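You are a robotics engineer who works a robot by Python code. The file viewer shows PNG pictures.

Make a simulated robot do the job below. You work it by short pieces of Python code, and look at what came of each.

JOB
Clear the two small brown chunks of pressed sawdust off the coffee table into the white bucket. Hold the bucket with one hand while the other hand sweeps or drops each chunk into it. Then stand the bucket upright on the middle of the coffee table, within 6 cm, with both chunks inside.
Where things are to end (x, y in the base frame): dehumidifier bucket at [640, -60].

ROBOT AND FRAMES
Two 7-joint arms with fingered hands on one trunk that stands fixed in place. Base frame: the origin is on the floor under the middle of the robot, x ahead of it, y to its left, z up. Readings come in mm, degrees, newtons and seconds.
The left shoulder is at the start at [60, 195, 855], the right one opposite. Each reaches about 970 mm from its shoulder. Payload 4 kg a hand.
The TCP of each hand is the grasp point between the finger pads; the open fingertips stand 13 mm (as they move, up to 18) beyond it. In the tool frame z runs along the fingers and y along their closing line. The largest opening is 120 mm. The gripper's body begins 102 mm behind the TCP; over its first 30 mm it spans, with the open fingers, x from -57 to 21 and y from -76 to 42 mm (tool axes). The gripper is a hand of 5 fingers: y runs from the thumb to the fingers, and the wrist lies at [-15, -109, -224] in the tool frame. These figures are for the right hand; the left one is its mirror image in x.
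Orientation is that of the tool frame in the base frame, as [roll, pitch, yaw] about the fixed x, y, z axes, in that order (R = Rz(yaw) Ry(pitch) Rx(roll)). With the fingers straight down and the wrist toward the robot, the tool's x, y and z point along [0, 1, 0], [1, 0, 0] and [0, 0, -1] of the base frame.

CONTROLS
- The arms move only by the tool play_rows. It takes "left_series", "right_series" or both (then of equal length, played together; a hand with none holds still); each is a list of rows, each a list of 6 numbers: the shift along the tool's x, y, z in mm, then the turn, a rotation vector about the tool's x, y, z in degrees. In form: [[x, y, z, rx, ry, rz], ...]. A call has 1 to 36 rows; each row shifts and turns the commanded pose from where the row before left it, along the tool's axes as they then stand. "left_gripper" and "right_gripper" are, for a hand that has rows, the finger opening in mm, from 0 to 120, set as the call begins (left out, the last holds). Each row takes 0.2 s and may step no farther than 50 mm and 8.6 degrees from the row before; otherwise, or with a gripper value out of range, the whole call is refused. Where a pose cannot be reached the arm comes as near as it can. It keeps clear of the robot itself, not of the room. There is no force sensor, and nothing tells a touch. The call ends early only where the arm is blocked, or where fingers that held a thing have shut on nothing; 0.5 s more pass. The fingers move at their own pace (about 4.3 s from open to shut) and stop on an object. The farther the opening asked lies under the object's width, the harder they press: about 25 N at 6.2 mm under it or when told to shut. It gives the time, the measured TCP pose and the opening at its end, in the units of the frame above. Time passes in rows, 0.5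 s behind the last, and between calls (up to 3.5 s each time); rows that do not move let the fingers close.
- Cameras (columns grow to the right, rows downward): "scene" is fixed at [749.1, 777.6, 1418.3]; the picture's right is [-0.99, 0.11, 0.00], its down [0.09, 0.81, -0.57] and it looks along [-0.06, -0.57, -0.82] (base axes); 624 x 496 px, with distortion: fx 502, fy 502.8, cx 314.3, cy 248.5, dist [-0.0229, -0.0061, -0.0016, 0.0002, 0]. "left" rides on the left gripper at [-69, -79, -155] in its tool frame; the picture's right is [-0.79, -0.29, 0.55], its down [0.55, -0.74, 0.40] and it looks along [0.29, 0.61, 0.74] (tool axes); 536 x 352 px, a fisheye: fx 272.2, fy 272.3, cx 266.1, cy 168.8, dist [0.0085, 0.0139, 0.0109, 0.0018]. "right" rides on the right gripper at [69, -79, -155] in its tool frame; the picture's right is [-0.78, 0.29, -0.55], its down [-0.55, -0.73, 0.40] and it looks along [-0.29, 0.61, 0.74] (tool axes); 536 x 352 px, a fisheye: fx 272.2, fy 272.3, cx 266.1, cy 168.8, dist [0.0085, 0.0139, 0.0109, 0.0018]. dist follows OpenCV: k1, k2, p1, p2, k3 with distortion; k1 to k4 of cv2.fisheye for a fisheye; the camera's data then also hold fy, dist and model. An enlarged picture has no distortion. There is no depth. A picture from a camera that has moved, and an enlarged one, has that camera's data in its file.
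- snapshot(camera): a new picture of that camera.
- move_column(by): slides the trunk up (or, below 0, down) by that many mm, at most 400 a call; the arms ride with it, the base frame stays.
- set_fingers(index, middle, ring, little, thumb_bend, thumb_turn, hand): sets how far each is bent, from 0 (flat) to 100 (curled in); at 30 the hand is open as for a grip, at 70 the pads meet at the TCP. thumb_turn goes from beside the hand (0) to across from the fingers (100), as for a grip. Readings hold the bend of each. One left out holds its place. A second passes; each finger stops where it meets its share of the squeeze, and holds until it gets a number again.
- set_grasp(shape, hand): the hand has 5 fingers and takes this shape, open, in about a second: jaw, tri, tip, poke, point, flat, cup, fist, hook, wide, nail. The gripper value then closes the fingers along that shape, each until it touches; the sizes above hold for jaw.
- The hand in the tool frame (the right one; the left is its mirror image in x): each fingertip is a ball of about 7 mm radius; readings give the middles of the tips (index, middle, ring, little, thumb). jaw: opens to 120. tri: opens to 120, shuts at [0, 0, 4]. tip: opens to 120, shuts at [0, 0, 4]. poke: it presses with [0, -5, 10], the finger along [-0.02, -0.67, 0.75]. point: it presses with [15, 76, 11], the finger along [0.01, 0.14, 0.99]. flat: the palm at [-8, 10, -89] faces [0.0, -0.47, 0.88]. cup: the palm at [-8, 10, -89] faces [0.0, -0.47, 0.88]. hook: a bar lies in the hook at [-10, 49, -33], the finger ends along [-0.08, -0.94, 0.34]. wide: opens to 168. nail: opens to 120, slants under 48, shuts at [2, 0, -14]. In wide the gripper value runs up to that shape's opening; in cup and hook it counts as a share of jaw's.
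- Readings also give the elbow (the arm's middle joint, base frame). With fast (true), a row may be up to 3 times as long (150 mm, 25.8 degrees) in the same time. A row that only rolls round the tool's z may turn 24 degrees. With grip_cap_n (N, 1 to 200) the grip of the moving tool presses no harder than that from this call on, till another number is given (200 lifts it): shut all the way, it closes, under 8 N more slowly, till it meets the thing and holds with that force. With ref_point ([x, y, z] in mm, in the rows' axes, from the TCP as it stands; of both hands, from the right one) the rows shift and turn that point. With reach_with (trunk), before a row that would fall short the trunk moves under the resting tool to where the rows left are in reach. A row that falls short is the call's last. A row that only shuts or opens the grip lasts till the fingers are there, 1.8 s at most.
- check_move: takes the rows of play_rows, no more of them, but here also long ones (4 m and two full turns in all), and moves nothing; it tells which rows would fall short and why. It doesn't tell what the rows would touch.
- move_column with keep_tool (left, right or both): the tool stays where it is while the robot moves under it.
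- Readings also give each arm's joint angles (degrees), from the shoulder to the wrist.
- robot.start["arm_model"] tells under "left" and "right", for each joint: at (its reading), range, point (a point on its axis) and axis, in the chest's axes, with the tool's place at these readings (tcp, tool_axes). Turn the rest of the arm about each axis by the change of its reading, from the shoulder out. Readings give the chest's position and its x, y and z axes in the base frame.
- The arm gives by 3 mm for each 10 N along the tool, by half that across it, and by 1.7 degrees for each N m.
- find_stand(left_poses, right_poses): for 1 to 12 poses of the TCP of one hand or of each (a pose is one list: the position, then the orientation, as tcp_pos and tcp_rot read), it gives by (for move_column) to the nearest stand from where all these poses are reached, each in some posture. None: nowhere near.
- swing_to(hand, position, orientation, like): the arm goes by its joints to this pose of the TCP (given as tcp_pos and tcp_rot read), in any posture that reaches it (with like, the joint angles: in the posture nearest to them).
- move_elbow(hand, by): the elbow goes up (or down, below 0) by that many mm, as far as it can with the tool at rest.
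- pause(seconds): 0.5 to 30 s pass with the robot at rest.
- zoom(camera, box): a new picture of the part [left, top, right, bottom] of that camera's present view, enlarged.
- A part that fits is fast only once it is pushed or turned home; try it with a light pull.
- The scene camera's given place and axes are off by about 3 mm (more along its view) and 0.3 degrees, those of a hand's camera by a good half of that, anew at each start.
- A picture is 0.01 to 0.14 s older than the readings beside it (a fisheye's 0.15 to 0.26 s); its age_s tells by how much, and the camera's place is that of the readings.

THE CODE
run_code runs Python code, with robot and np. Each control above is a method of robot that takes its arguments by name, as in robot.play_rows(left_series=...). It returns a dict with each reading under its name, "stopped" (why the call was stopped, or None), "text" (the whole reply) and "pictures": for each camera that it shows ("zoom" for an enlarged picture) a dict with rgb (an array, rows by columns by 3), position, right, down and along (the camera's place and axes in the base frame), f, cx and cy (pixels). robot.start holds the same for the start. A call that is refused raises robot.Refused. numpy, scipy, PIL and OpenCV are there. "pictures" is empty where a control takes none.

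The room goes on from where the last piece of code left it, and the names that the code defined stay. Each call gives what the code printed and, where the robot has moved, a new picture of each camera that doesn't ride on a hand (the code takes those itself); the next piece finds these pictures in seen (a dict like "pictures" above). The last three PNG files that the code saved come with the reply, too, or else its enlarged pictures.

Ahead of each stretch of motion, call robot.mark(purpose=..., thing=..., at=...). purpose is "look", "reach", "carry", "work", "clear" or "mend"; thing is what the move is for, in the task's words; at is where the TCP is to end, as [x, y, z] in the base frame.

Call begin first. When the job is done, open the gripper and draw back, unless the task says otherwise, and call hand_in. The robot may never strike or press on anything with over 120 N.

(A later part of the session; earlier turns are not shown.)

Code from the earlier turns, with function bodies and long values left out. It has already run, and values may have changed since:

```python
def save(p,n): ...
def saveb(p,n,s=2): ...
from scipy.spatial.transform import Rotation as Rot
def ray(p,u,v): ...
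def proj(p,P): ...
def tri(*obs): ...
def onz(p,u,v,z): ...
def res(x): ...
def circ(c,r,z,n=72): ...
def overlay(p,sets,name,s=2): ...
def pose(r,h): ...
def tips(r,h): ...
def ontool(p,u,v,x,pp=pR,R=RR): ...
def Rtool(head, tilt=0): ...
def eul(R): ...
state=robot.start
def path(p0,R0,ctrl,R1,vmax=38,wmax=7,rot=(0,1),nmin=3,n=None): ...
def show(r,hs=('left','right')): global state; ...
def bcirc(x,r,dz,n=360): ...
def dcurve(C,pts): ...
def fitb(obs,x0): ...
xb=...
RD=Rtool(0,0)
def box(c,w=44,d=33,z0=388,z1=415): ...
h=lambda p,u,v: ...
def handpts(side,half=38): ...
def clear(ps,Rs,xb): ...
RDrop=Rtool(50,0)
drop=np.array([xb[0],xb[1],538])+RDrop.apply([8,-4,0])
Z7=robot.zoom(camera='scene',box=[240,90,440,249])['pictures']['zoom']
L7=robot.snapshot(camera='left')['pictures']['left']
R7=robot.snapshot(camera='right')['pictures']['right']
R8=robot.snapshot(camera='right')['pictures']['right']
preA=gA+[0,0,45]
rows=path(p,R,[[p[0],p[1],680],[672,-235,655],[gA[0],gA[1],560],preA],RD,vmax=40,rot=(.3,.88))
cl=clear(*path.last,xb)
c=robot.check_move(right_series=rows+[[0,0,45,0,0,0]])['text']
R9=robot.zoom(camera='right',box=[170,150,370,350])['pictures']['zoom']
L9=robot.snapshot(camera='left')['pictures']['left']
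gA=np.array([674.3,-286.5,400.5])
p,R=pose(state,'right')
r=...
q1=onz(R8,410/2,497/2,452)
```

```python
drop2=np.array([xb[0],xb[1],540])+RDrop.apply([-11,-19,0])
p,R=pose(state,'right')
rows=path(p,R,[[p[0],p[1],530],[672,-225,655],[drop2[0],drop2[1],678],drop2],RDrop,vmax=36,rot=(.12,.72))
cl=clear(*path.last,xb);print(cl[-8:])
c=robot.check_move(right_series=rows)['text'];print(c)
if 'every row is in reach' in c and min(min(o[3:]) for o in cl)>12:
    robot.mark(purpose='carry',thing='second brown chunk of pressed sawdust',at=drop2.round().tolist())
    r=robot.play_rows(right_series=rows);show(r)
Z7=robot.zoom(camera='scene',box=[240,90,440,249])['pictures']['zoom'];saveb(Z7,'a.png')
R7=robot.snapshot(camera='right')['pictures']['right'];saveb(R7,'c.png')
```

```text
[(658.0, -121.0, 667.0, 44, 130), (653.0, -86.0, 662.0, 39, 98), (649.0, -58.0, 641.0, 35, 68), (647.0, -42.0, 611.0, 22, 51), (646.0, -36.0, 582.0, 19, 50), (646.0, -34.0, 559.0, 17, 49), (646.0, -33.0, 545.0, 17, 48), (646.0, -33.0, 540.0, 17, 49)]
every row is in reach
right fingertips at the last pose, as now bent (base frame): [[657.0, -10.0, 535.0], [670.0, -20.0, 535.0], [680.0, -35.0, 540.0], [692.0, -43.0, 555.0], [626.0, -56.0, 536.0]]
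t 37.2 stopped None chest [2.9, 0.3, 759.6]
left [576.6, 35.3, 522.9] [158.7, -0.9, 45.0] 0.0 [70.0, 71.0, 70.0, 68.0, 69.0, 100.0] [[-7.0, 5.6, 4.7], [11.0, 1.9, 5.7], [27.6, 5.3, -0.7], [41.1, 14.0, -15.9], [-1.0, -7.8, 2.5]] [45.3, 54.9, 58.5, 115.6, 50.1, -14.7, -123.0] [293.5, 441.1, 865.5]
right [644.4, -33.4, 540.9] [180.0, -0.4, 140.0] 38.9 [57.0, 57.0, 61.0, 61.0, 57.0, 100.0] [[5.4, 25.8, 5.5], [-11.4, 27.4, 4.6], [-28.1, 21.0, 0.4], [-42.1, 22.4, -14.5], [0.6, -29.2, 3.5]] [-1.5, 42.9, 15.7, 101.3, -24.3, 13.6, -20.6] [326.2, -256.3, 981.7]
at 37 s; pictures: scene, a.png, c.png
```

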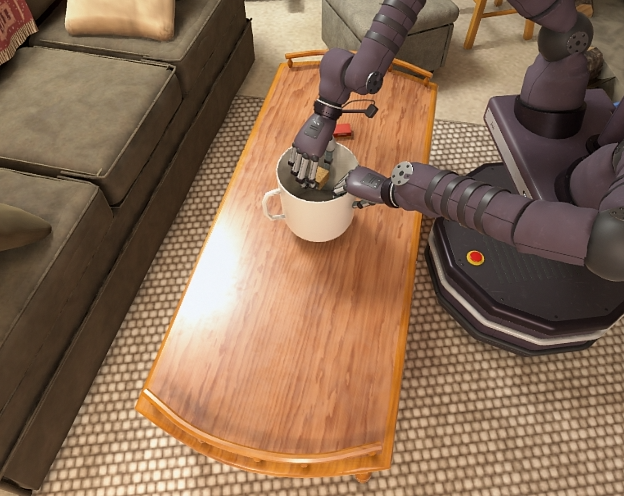

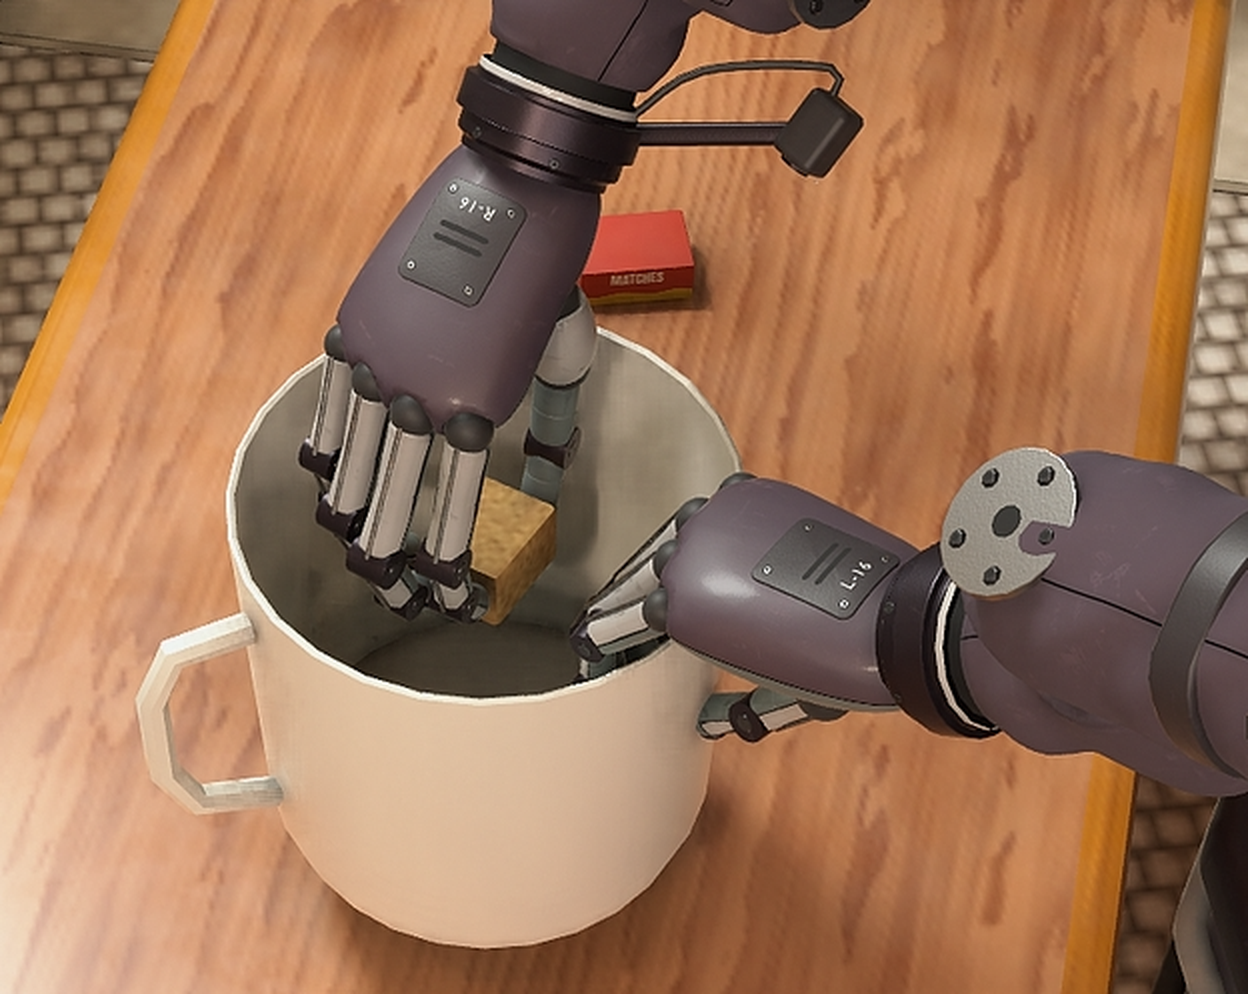

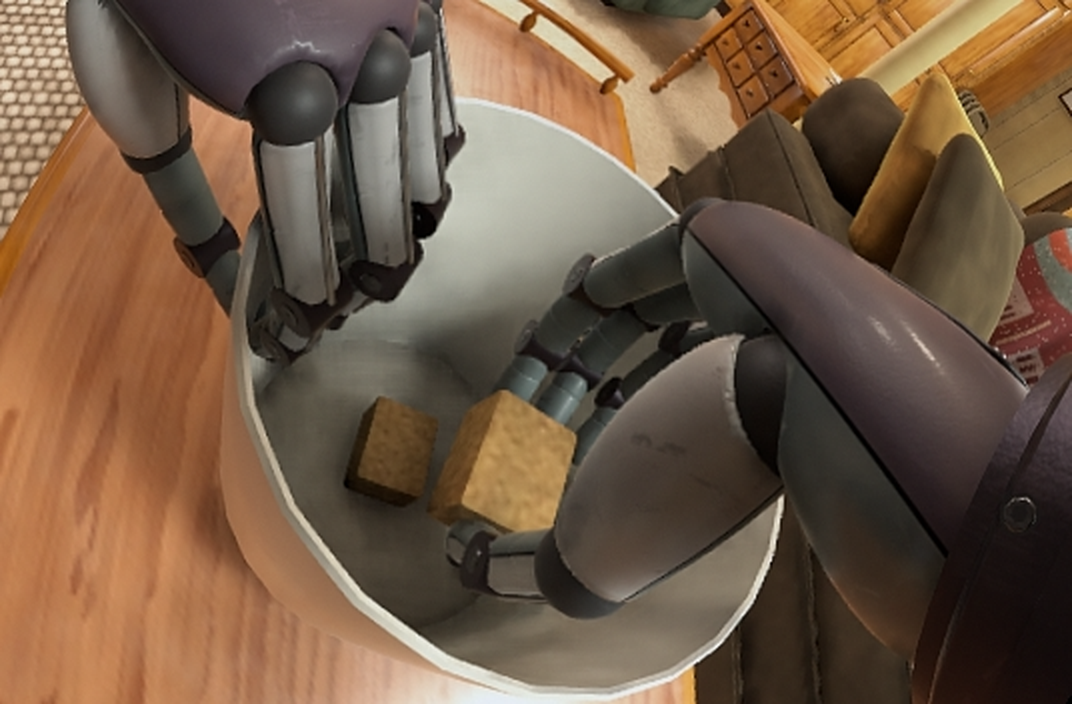

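```python
park=np.array([640,-215,700.])
robot.mark(purpose='clear',thing='second brown chunk of pressed sawdust',at=park.tolist())
r=robot.play_rows(right_series=[[0]*6],right_gripper=60);show(r)
R8=robot.snapshot(camera='right')['pictures']['right']
p,R=pose(state,'right')
rows=path(p,R,[[p[0],p[1],630],[p[0],p[1]-10,695],park],Rtool(25,0),vmax=38,rot=(.4,1))
cl=clear(*path.last,xb);print(cl)
c=robot.check_move(right_series=rows)['text'];print(c)
if 'every row is in reach' in c and min(min(o[3:]) for o in cl)>10:
    r=robot.play_rows(right_series=rows);show(r)
L10=robot.snapshot(camera='left')['pictures']['left'];saveb(L10,'a.png')
Z10=robot.zoom(camera='scene',box=[240,105,420,248])['pictures']['zoom'];saveb(Z10,'b.png')
R10=robot.snapshot(camera='right')['pictures']['right'];saveb(R10,'c.png')
```

```text
t 38.2 stopped None chest [2.9, 0.3, 759.6]
left [576.6, 35.3, 522.7] [158.7, -0.9, 45.0] 0.0 [70.0, 71.0, 70.0, 68.0, 69.0, 100.0] [[-7.0, 5.6, 4.7], [11.0, 1.9, 5.7], [27.6, 5.3, -0.7], [41.1, 14.0, -15.9], [-0.5, -8.5, 2.9]] [45.3, 54.9, 58.5, 115.6, 50.1, -14.7, -123.0] [292.6, 437.5, 866.0]
right [644.5, -33.5, 541.1] [180.0, -0.3, 140.0] 59.5 [50.0, 50.0, 50.0, 50.0, 51.0, 100.0] [[5.7, 37.1, 6.2], [-10.7, 37.3, 5.0], [-27.5, 37.3, 0.3], [-42.1, 39.8, -15.1], [-0.3, -37.6, 3.8]] [-1.6, 42.9, 15.7, 101.3, -24.3, 13.6, -20.6] [326.2, -256.3, 981.7]
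[(644.0, -34.0, 550.0, 18, 47), (645.0, -34.0, 573.0, 18, 49), (644.0, -34.0, 606.0, 25, 44), (644.0, -36.0, 642.0, 46, 51), (644.0, -47.0, 674.0, 67, 73), (644.0, -80.0, 687.0, 65, 101), (643.0, -115.0, 693.0, 68, 130), (642.0, -150.0, 697.0, 82, 161), (641.0, -183.0, 699.0, 101, 190), (640.0, -207.0, 700.0, 117, 211), (640.0, -215.0, 700.0, 124, 218)]
every row is in reach
right fingertips at the last pose, as now bent (base frame): [[672.0, -194.0, 694.0], [679.0, -209.0, 694.0], [687.0, -224.0, 699.0], [695.0, -236.0, 714.0], [606.0, -231.0, 695.0]]
t 41.0 stopped None chest [2.7, 0.1, 759.6]
left [576.6, 35.1, 522.7] [158.7, -0.9, 45.0] 0.0 [70.0, 71.0, 70.0, 68.0, 69.0, 100.0] [[-7.0, 5.6, 4.7], [11.0, 1.9, 5.7], [27.6, 5.3, -0.7], [41.1, 14.0, -15.9], [-0.5, -8.5, 2.9]] [45.3, 54.9, 58.4, 115.5, 50.1, -14.6, -123.0] [292.6, 437.5, 866.0]
right [641.4, -215.0, 698.5] [179.9, -0.3, 115.4] 59.4 [50.0, 50.0, 50.0, 50.0, 51.0, 100.0] [[5.7, 37.1, 6.2], [-10.7, 37.3, 5.0], [-27.5, 37.3, 0.3], [-41.7, 41.4, -14.7], [-0.3, -37.6, 3.8]] [4.9, 19.4, 12.0, 102.4, -18.7, 26.9, -11.8] [211.8, -307.9, 1055.6]
at 41 s; pictures: scene, a.png, b.png, c.png
```

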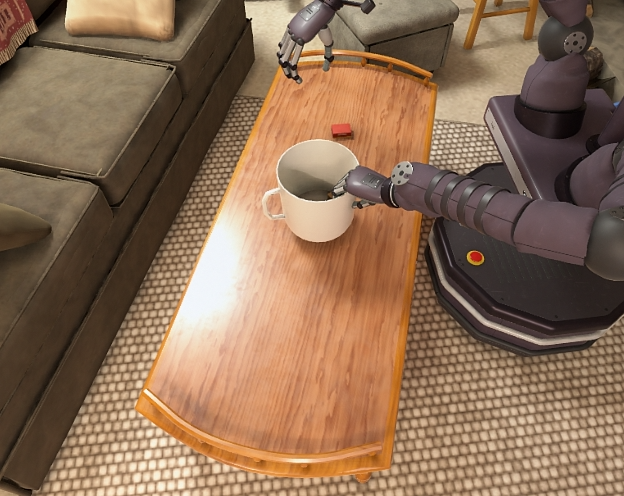

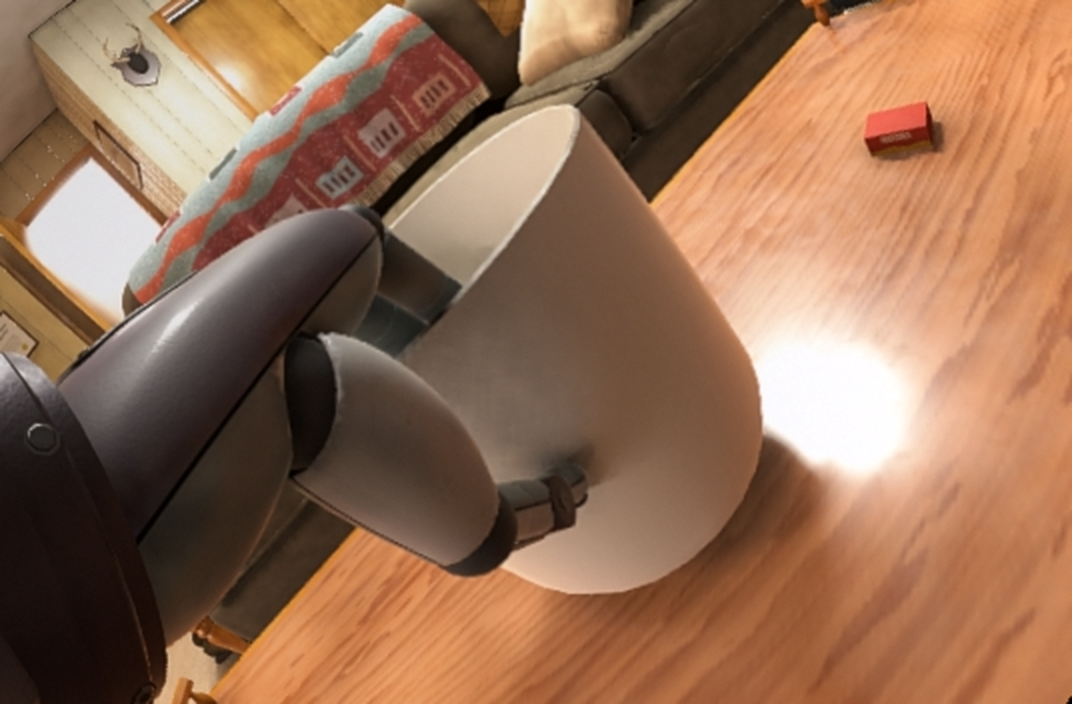

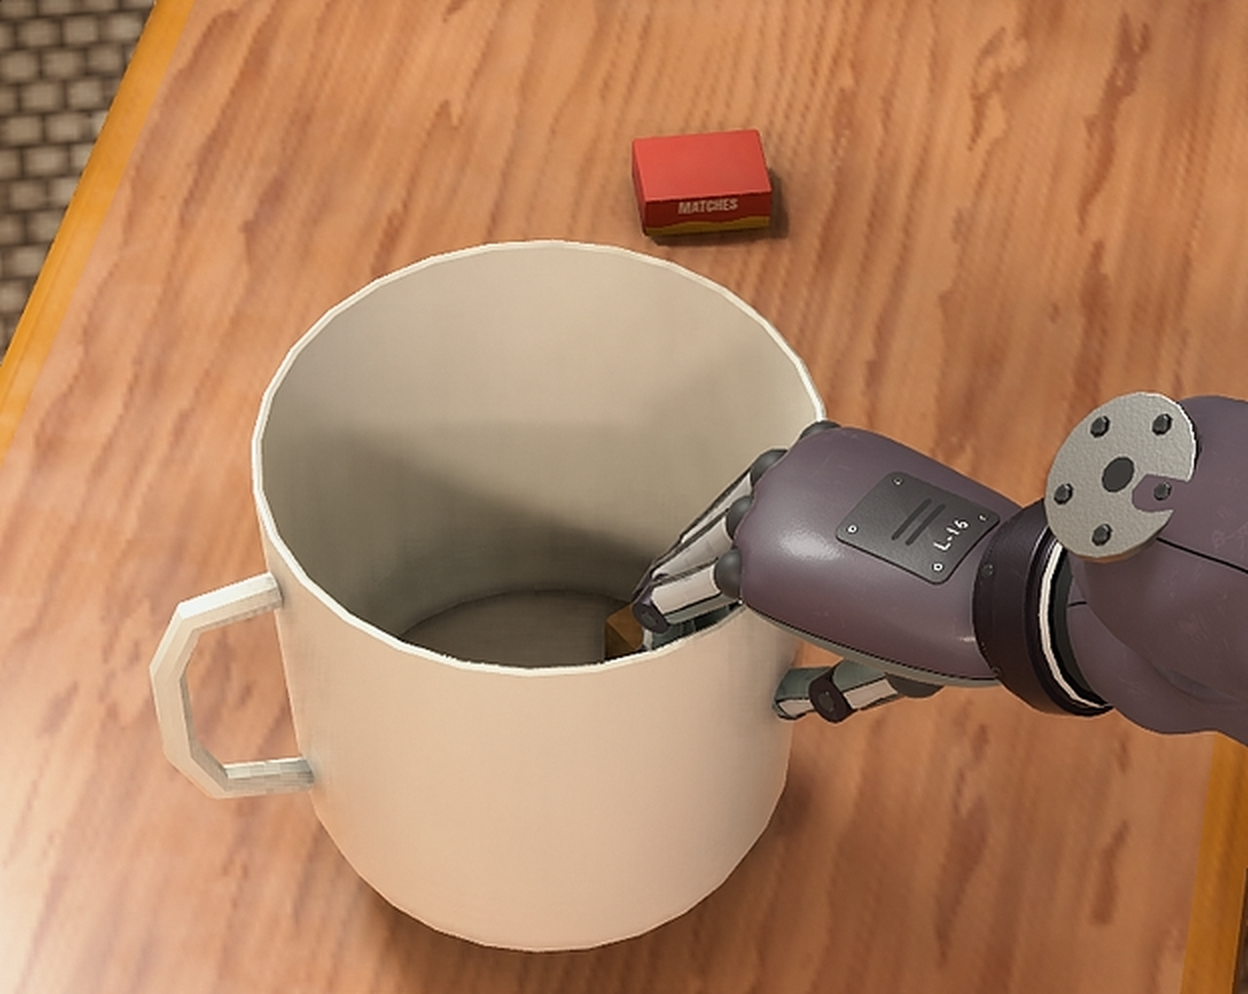

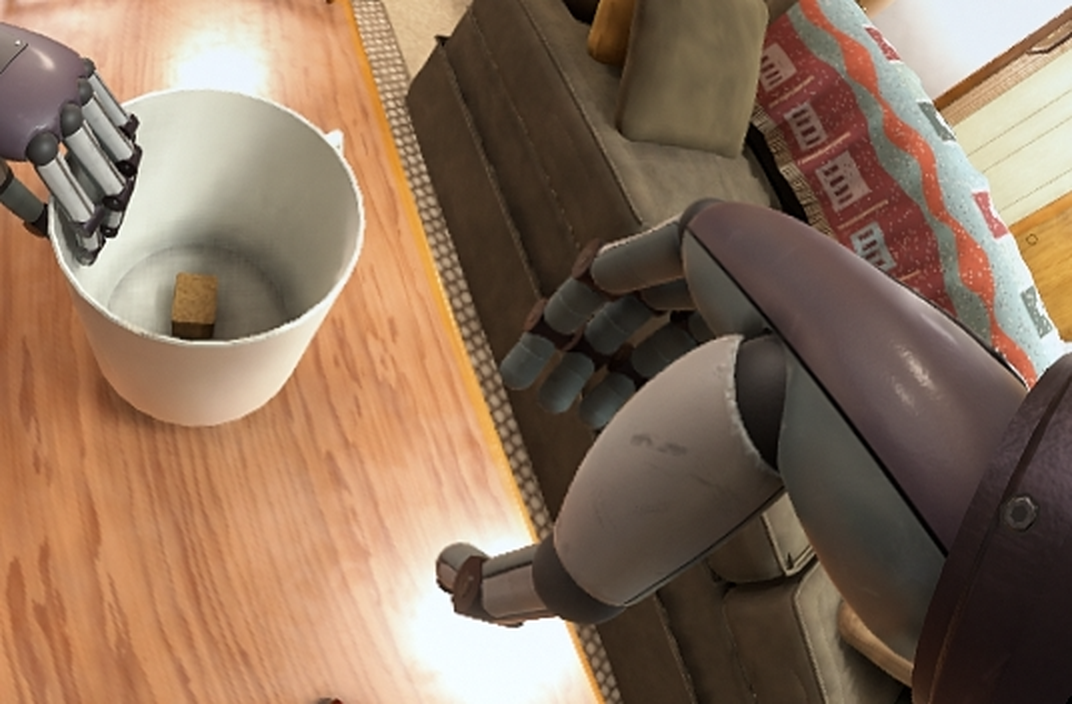

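```python
saveb(R8,'a.png')
oZ=[(Z10,93,0,[(540,239),(440,253),(335,305),(270,385),(252,460),(275,545),(360,627),(460,669),(545,675),(640,659),(824,408),(780,332),(705,276),(615,246)]),
 (Z10,88,-150,[(350,860),(430,924),(545,952),(640,935),(720,888),(775,815)])]
oH=[(R10,93,0,[(140,96),(200,88),(270,100),(330,140),(362,200),(355,265),(315,315),(250,343),(190,348),(120,328),(70,283),(50,235)]),
 (R10,88,-150,[(125,400),(160,420),(205,426),(250,414),(280,390)]),
 (L10,93,0,[(400,200),(460,147),(530,110),(570,105),(580,125),(555,190),(480,280),(420,338)]),
 (L10,88,-150,[(530,582),(595,594),(660,578),(720,530),(755,470),(762,410)])]
xb2=fitb(oZ+oH,xb);xb3=fitb(oH,xb)
print(bcirc(xb2,80,-169).mean(0),bcirc(xb2,80,-169)[:,2].min())
```

```text
[ 6.485e+02 -1.210e+01  5.883e+02 -1.300e+00  4.000e-01] [6.2 7.3 8.1 7.9 7.7 6.2 2.7 1.9 0.8 3.6 1.3 1.7 4.  5.2 2.5 5.9 7.8 5.7
 2.4 0.6 4.8 2.9 2.4 1.3 0.1 1.2 1.  1.1 0.5 2.6 3.8 4.7 3.1 2.  0.7 0.3
 1.4 5.1 5.2 2.1 1.7 2.5 4.9 2.8 0.4 0.3 2.5 7.  8.6 7.8 4.2]
[ 6.422e+02 -1.000e+01  5.904e+02 -1.500e+00 -1.000e-01] [2.4 1.7 2.7 3.2 3.5 3.2 2.3 0.1 0.4 0.9 1.6 1.4 0.5 0.4 0.4 0.7 0.6 3.4
 3.5 0.2 1.9 0.3 2.9 0.9 1.4 1.1 0.4 3.4 4.7 4.  0.7]
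[647.29207843 -15.7716331  419.38915277] 417.54468605001034
at 41 s; pictures: a.png
```

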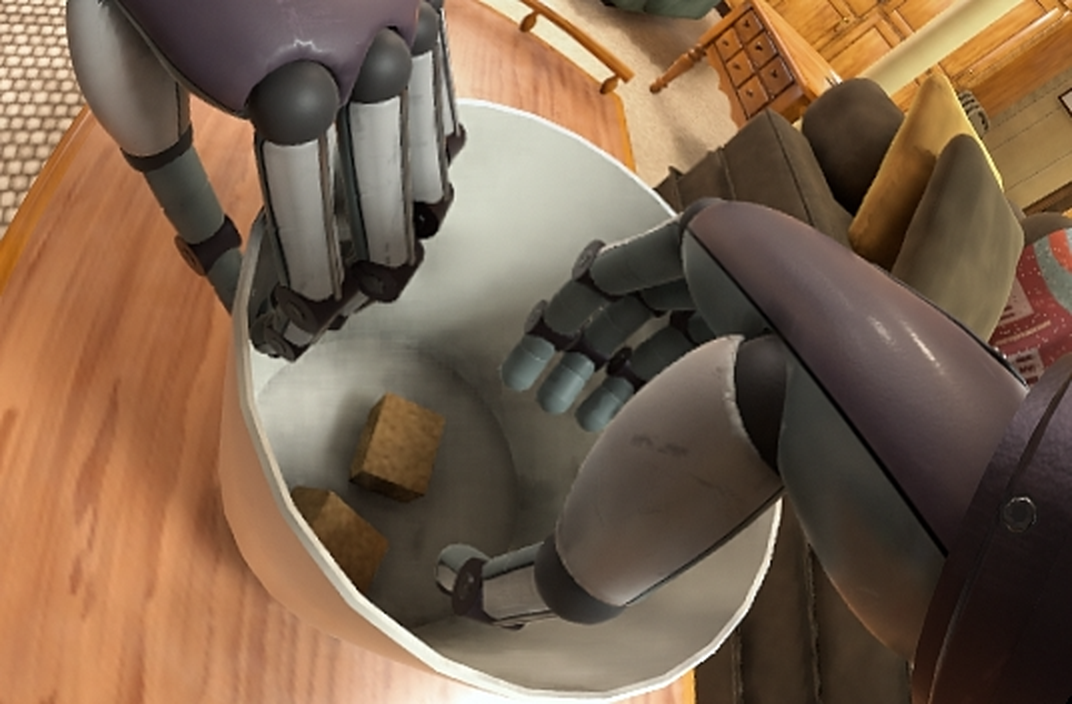

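```python
p,R=pose(state,'left')
Rf=Rot.from_rotvec([1.2,0,0],degrees=True)*R
put=np.array([p[0]-5,p[1]-47,481.])
rows=path(p,R,[[put[0],put[1],p[2]-5],put],Rf,vmax=11,rot=(0,.6))
c=robot.check_move(left_series=rows)['text'];print(len(rows),c)
if 'every row is in reach' in c:
    robot.mark(purpose='carry',thing='white bucket',at=put.round().tolist())
    r=robot.play_rows(left_series=rows);show(r)
sets=[(circ([640,-60],93,548),(255,0,0)),(circ([640,-60],88,398),(0,255,0))]
L11=robot.snapshot(camera='left')['pictures']['left'];overlay(L11,sets,'a.png')
Z11=robot.zoom(camera='scene',box=[240,105,420,248])['pictures']['zoom'];overlay(Z11,sets,'b.png')
R11=robot.snapshot(camera='right')['pictures']['right'];overlay(R11,sets,'c.png')
```

```text
9 every row is in reach
left fingertips at the last pose, as now bent (base frame): [[572.0, -21.0, 477.0], [582.0, -6.0, 476.0], [596.0, 5.0, 483.0], [607.0, 13.0, 501.0], [568.0, -6.0, 474.0]]
t 43.6 stopped None chest [1.9, 0.4, 759.5]
left [572.0, -12.5, 483.7] [159.0, -1.9, 44.9] 0.0 [70.0, 71.0, 71.0, 68.0, 69.0, 100.0] [[-6.1, 5.7, 5.5], [11.0, 1.9, 5.7], [27.9, 4.8, -1.3], [41.7, 14.3, -17.6], [-0.5, -8.5, 2.9]] [41.9, 66.4, 60.0, 115.2, 41.1, -25.5, -120.9] [328.7, 425.9, 804.8]
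right [641.2, -214.9, 698.1] [180.0, -0.2, 115.4] 59.4 [50.0, 50.0, 50.0, 50.0, 51.0, 100.0] [[5.7, 37.1, 6.2], [-10.7, 37.3, 5.0], [-27.5, 37.3, 0.3], [-41.7, 41.4, -14.7], [-0.3, -37.6, 3.8]] [4.9, 19.5, 12.0, 102.3, -18.8, 27.0, -11.7] [210.8, -307.6, 1056.5]
at 44 s; pictures: scene, a.png, b.png, c.png
```

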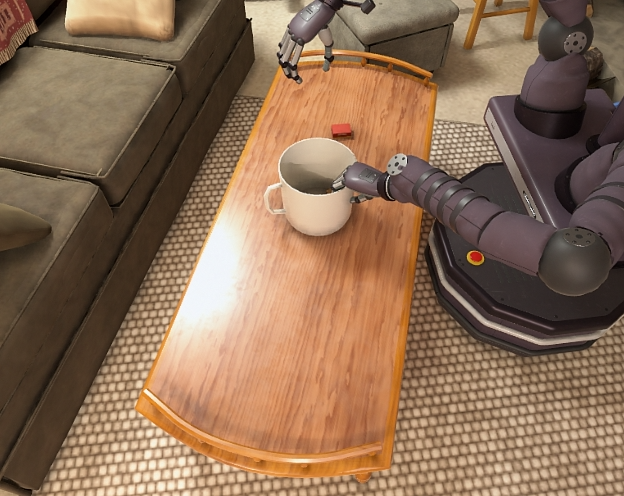

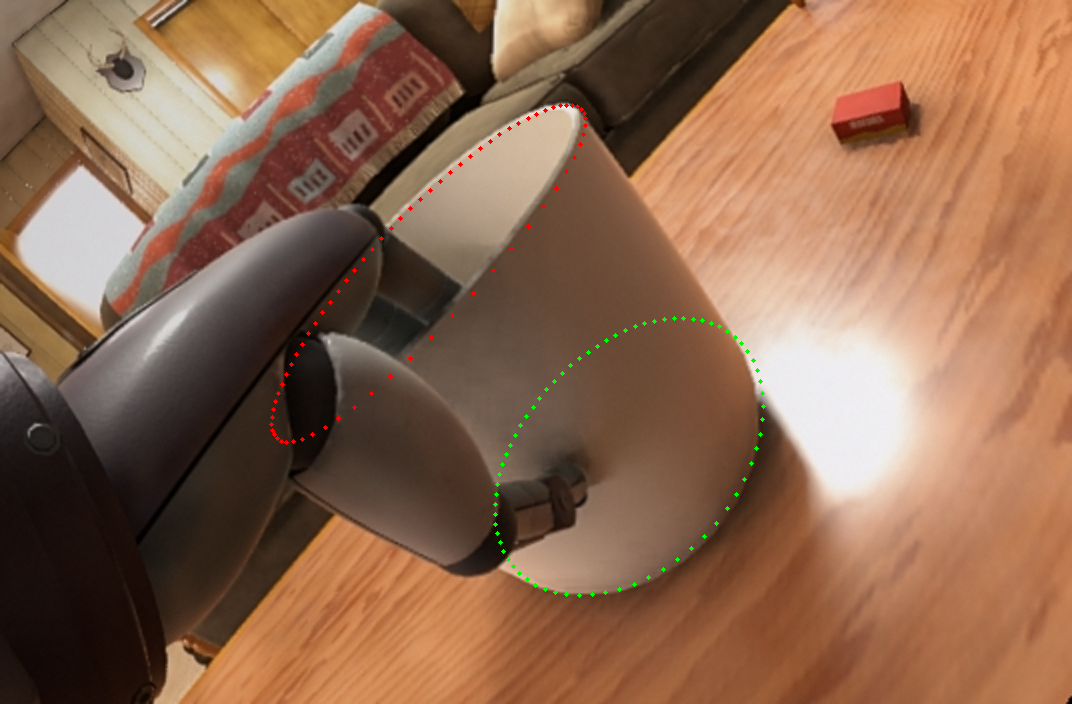

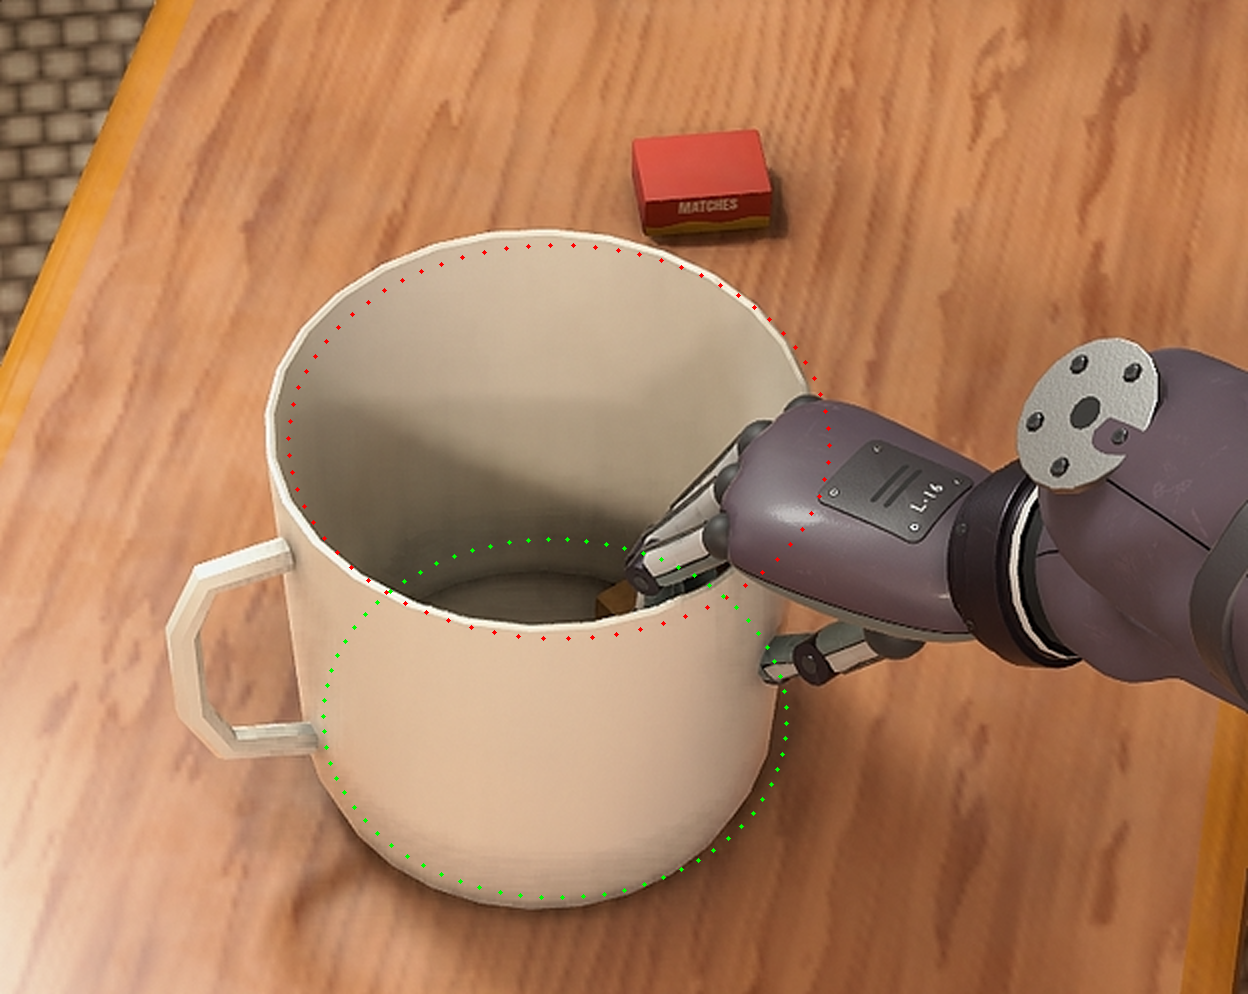

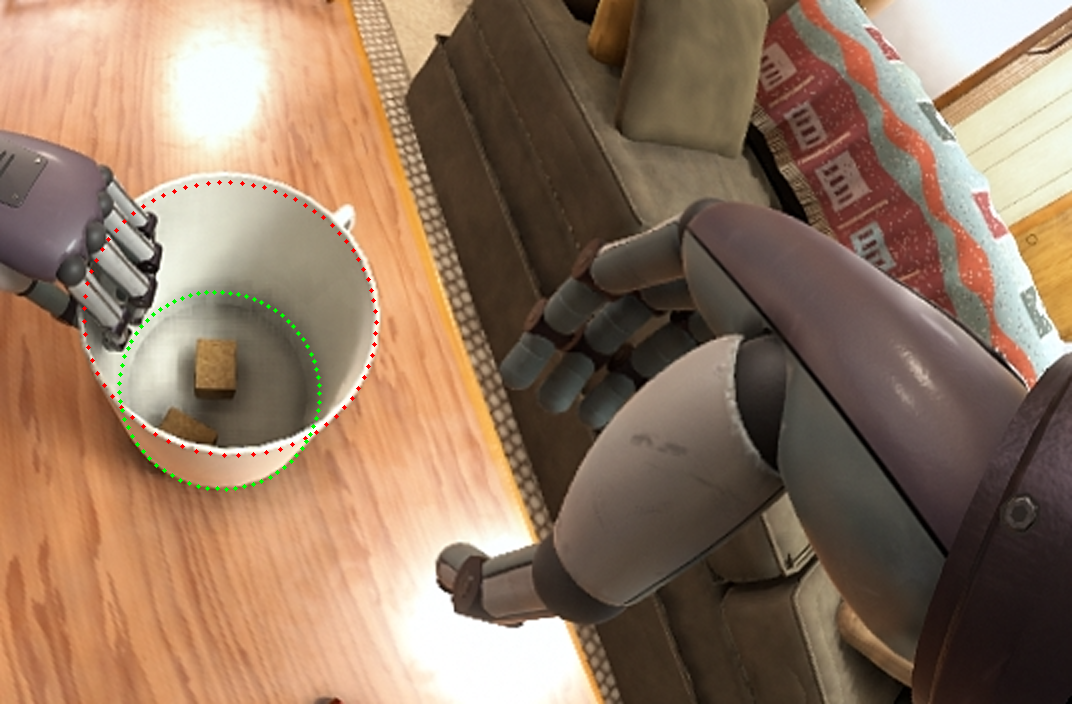

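```python
end=np.array([560,110,680.])
robot.mark(purpose='clear',thing='white bucket',at=end.tolist())
r=robot.play_rows(left_series=[[0]*6],left_gripper=44);show(r,['left'])
p,R=pose(state,'left')
rows=path(p,R,[[p[0],p[1],590],[p[0],p[1],660],end],Rtool(-35,13),vmax=32,rot=(.45,1))
c=robot.check_move(left_series=rows)['text'];print(len(rows),c)
if 'every row is in reach' in c and r['left_grip_width']>35:
    r=robot.play_rows(left_series=rows,left_gripper=70);show(r)
L12=robot.snapshot(camera='left')['pictures']['left'];overlay(L12,sets,'a.png')
Z12=robot.zoom(camera='scene',box=[240,105,420,248])['pictures']['zoom'];overlay(Z12,sets,'b.png')
R12=robot.zoom(camera='right',box=[25,70,215,260])['pictures']['zoom'];overlay(R12,sets,'c.png')
```

```text
t 45.6 stopped None chest [2.1, 0.4, 759.8]
left [571.7, -11.1, 480.3] [159.5, -1.5, 44.9] 43.4 [55.0, 55.0, 55.0, 55.0, 56.0, 100.0] [[-6.5, 30.2, 4.5], [10.6, 29.2, 4.6], [28.4, 30.3, 0.1], [41.1, 32.8, -15.2], [0.5, -30.1, 4.1]] [42.1, 66.9, 59.8, 114.5, 42.3, -25.1, -122.4] [328.9, 420.5, 800.6]
12 every row is in reach
left fingertips at the last pose, as now bent (base frame): [[581.0, 88.0, 682.0], [590.0, 102.0, 681.0], [600.0, 116.0, 687.0], [607.0, 128.0, 702.0], [536.0, 126.0, 669.0]]
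t 48.5 stopped None chest [1.8, 0.6, 759.2]
left [559.4, 109.7, 680.2] [167.0, 0.0, 54.8] 69.0 [47.0, 47.0, 47.0, 47.0, 47.0, 100.0] [[-6.3, 41.5, 4.6], [10.8, 41.2, 4.8], [27.9, 43.5, -0.5], [41.9, 45.1, -14.4], [-0.1, -43.4, 4.9]] [63.0, 39.4, 79.0, 114.4, 110.3, -27.4, -168.2] [198.8, 462.7, 940.0]
right [641.3, -214.6, 698.6] [-180.0, -0.2, 115.6] 59.4 [50.0, 50.0, 50.0, 50.0, 51.0, 100.0] [[5.7, 37.1, 6.2], [-10.7, 37.3, 5.0], [-27.5, 37.3, 0.3], [-41.7, 41.4, -14.7], [-0.3, -37.6, 3.8]] [4.9, 19.4, 12.0, 102.2, -18.7, 27.1, -11.8] [213.3, -309.0, 1053.2]
at 49 s; pictures: scene, a.png, b.png, c.png
```

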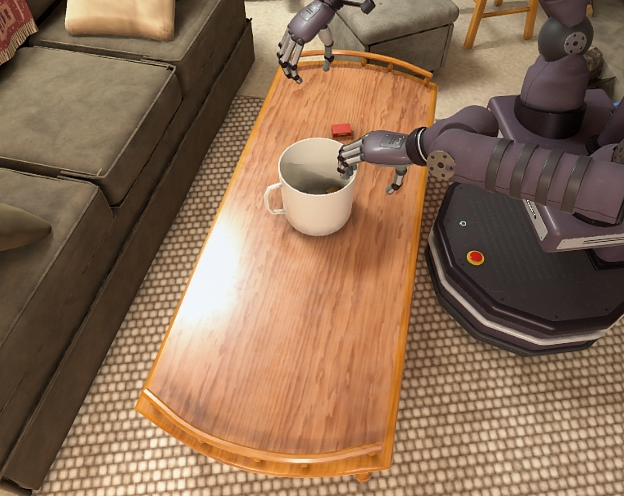

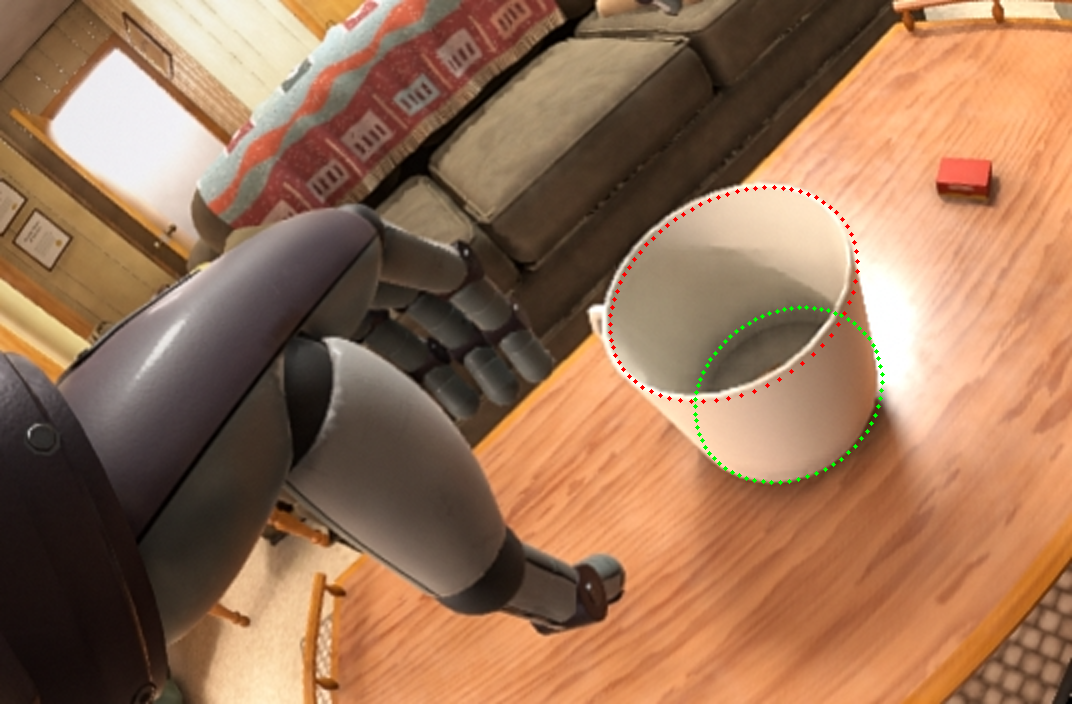

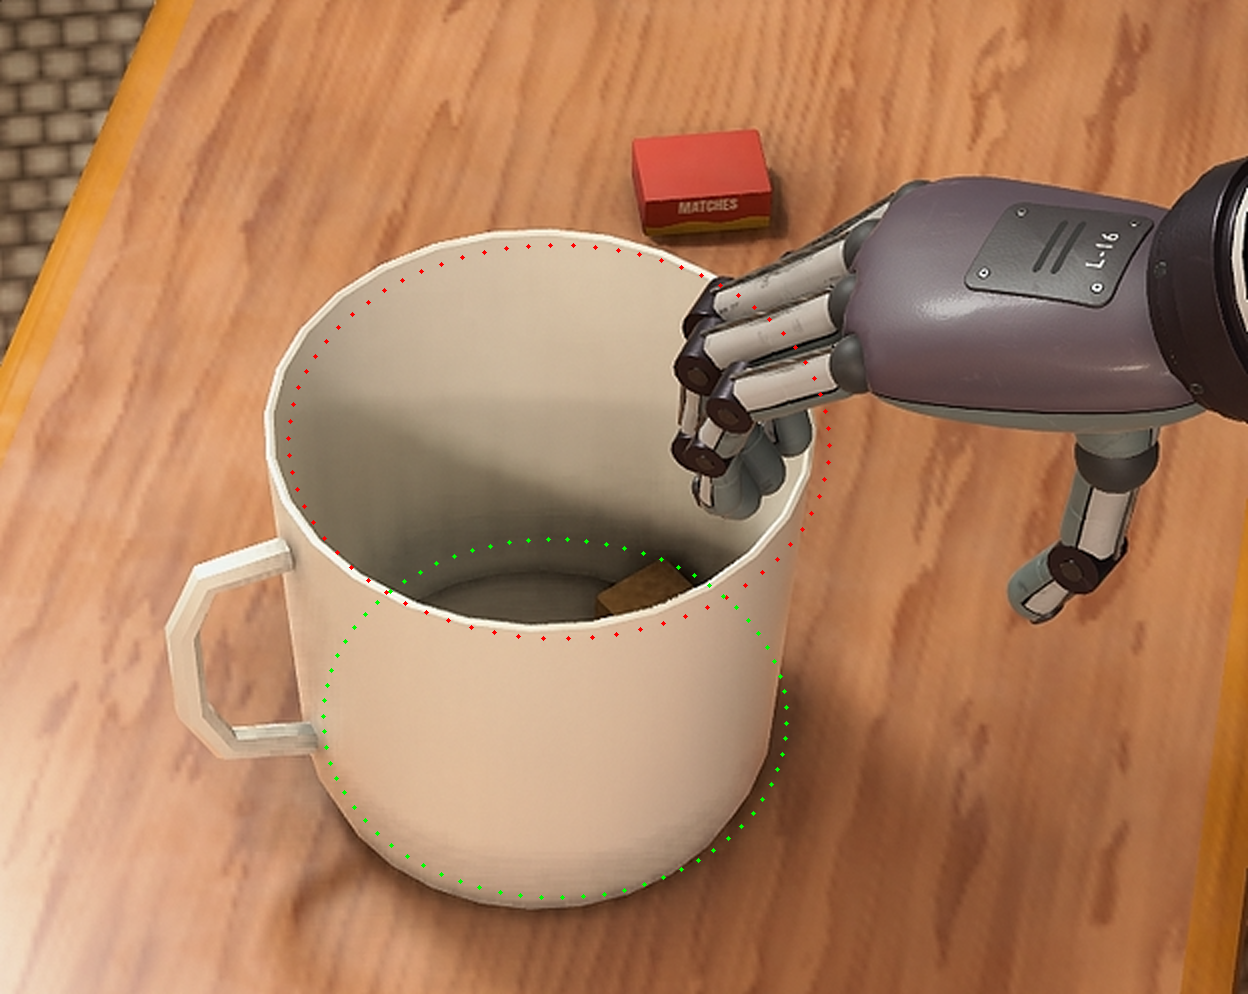

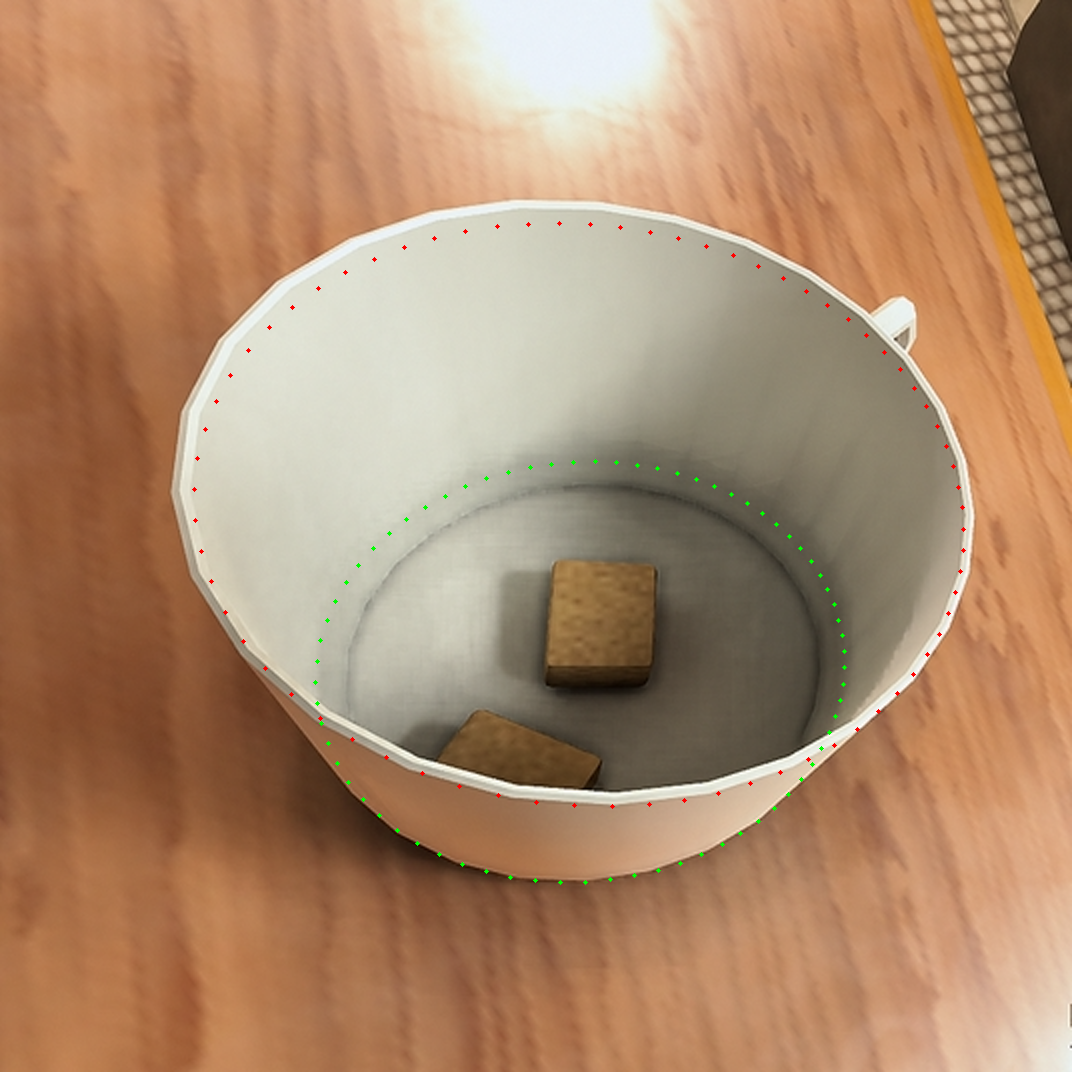

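Request:
hand_in()

```text
Handed in.
```

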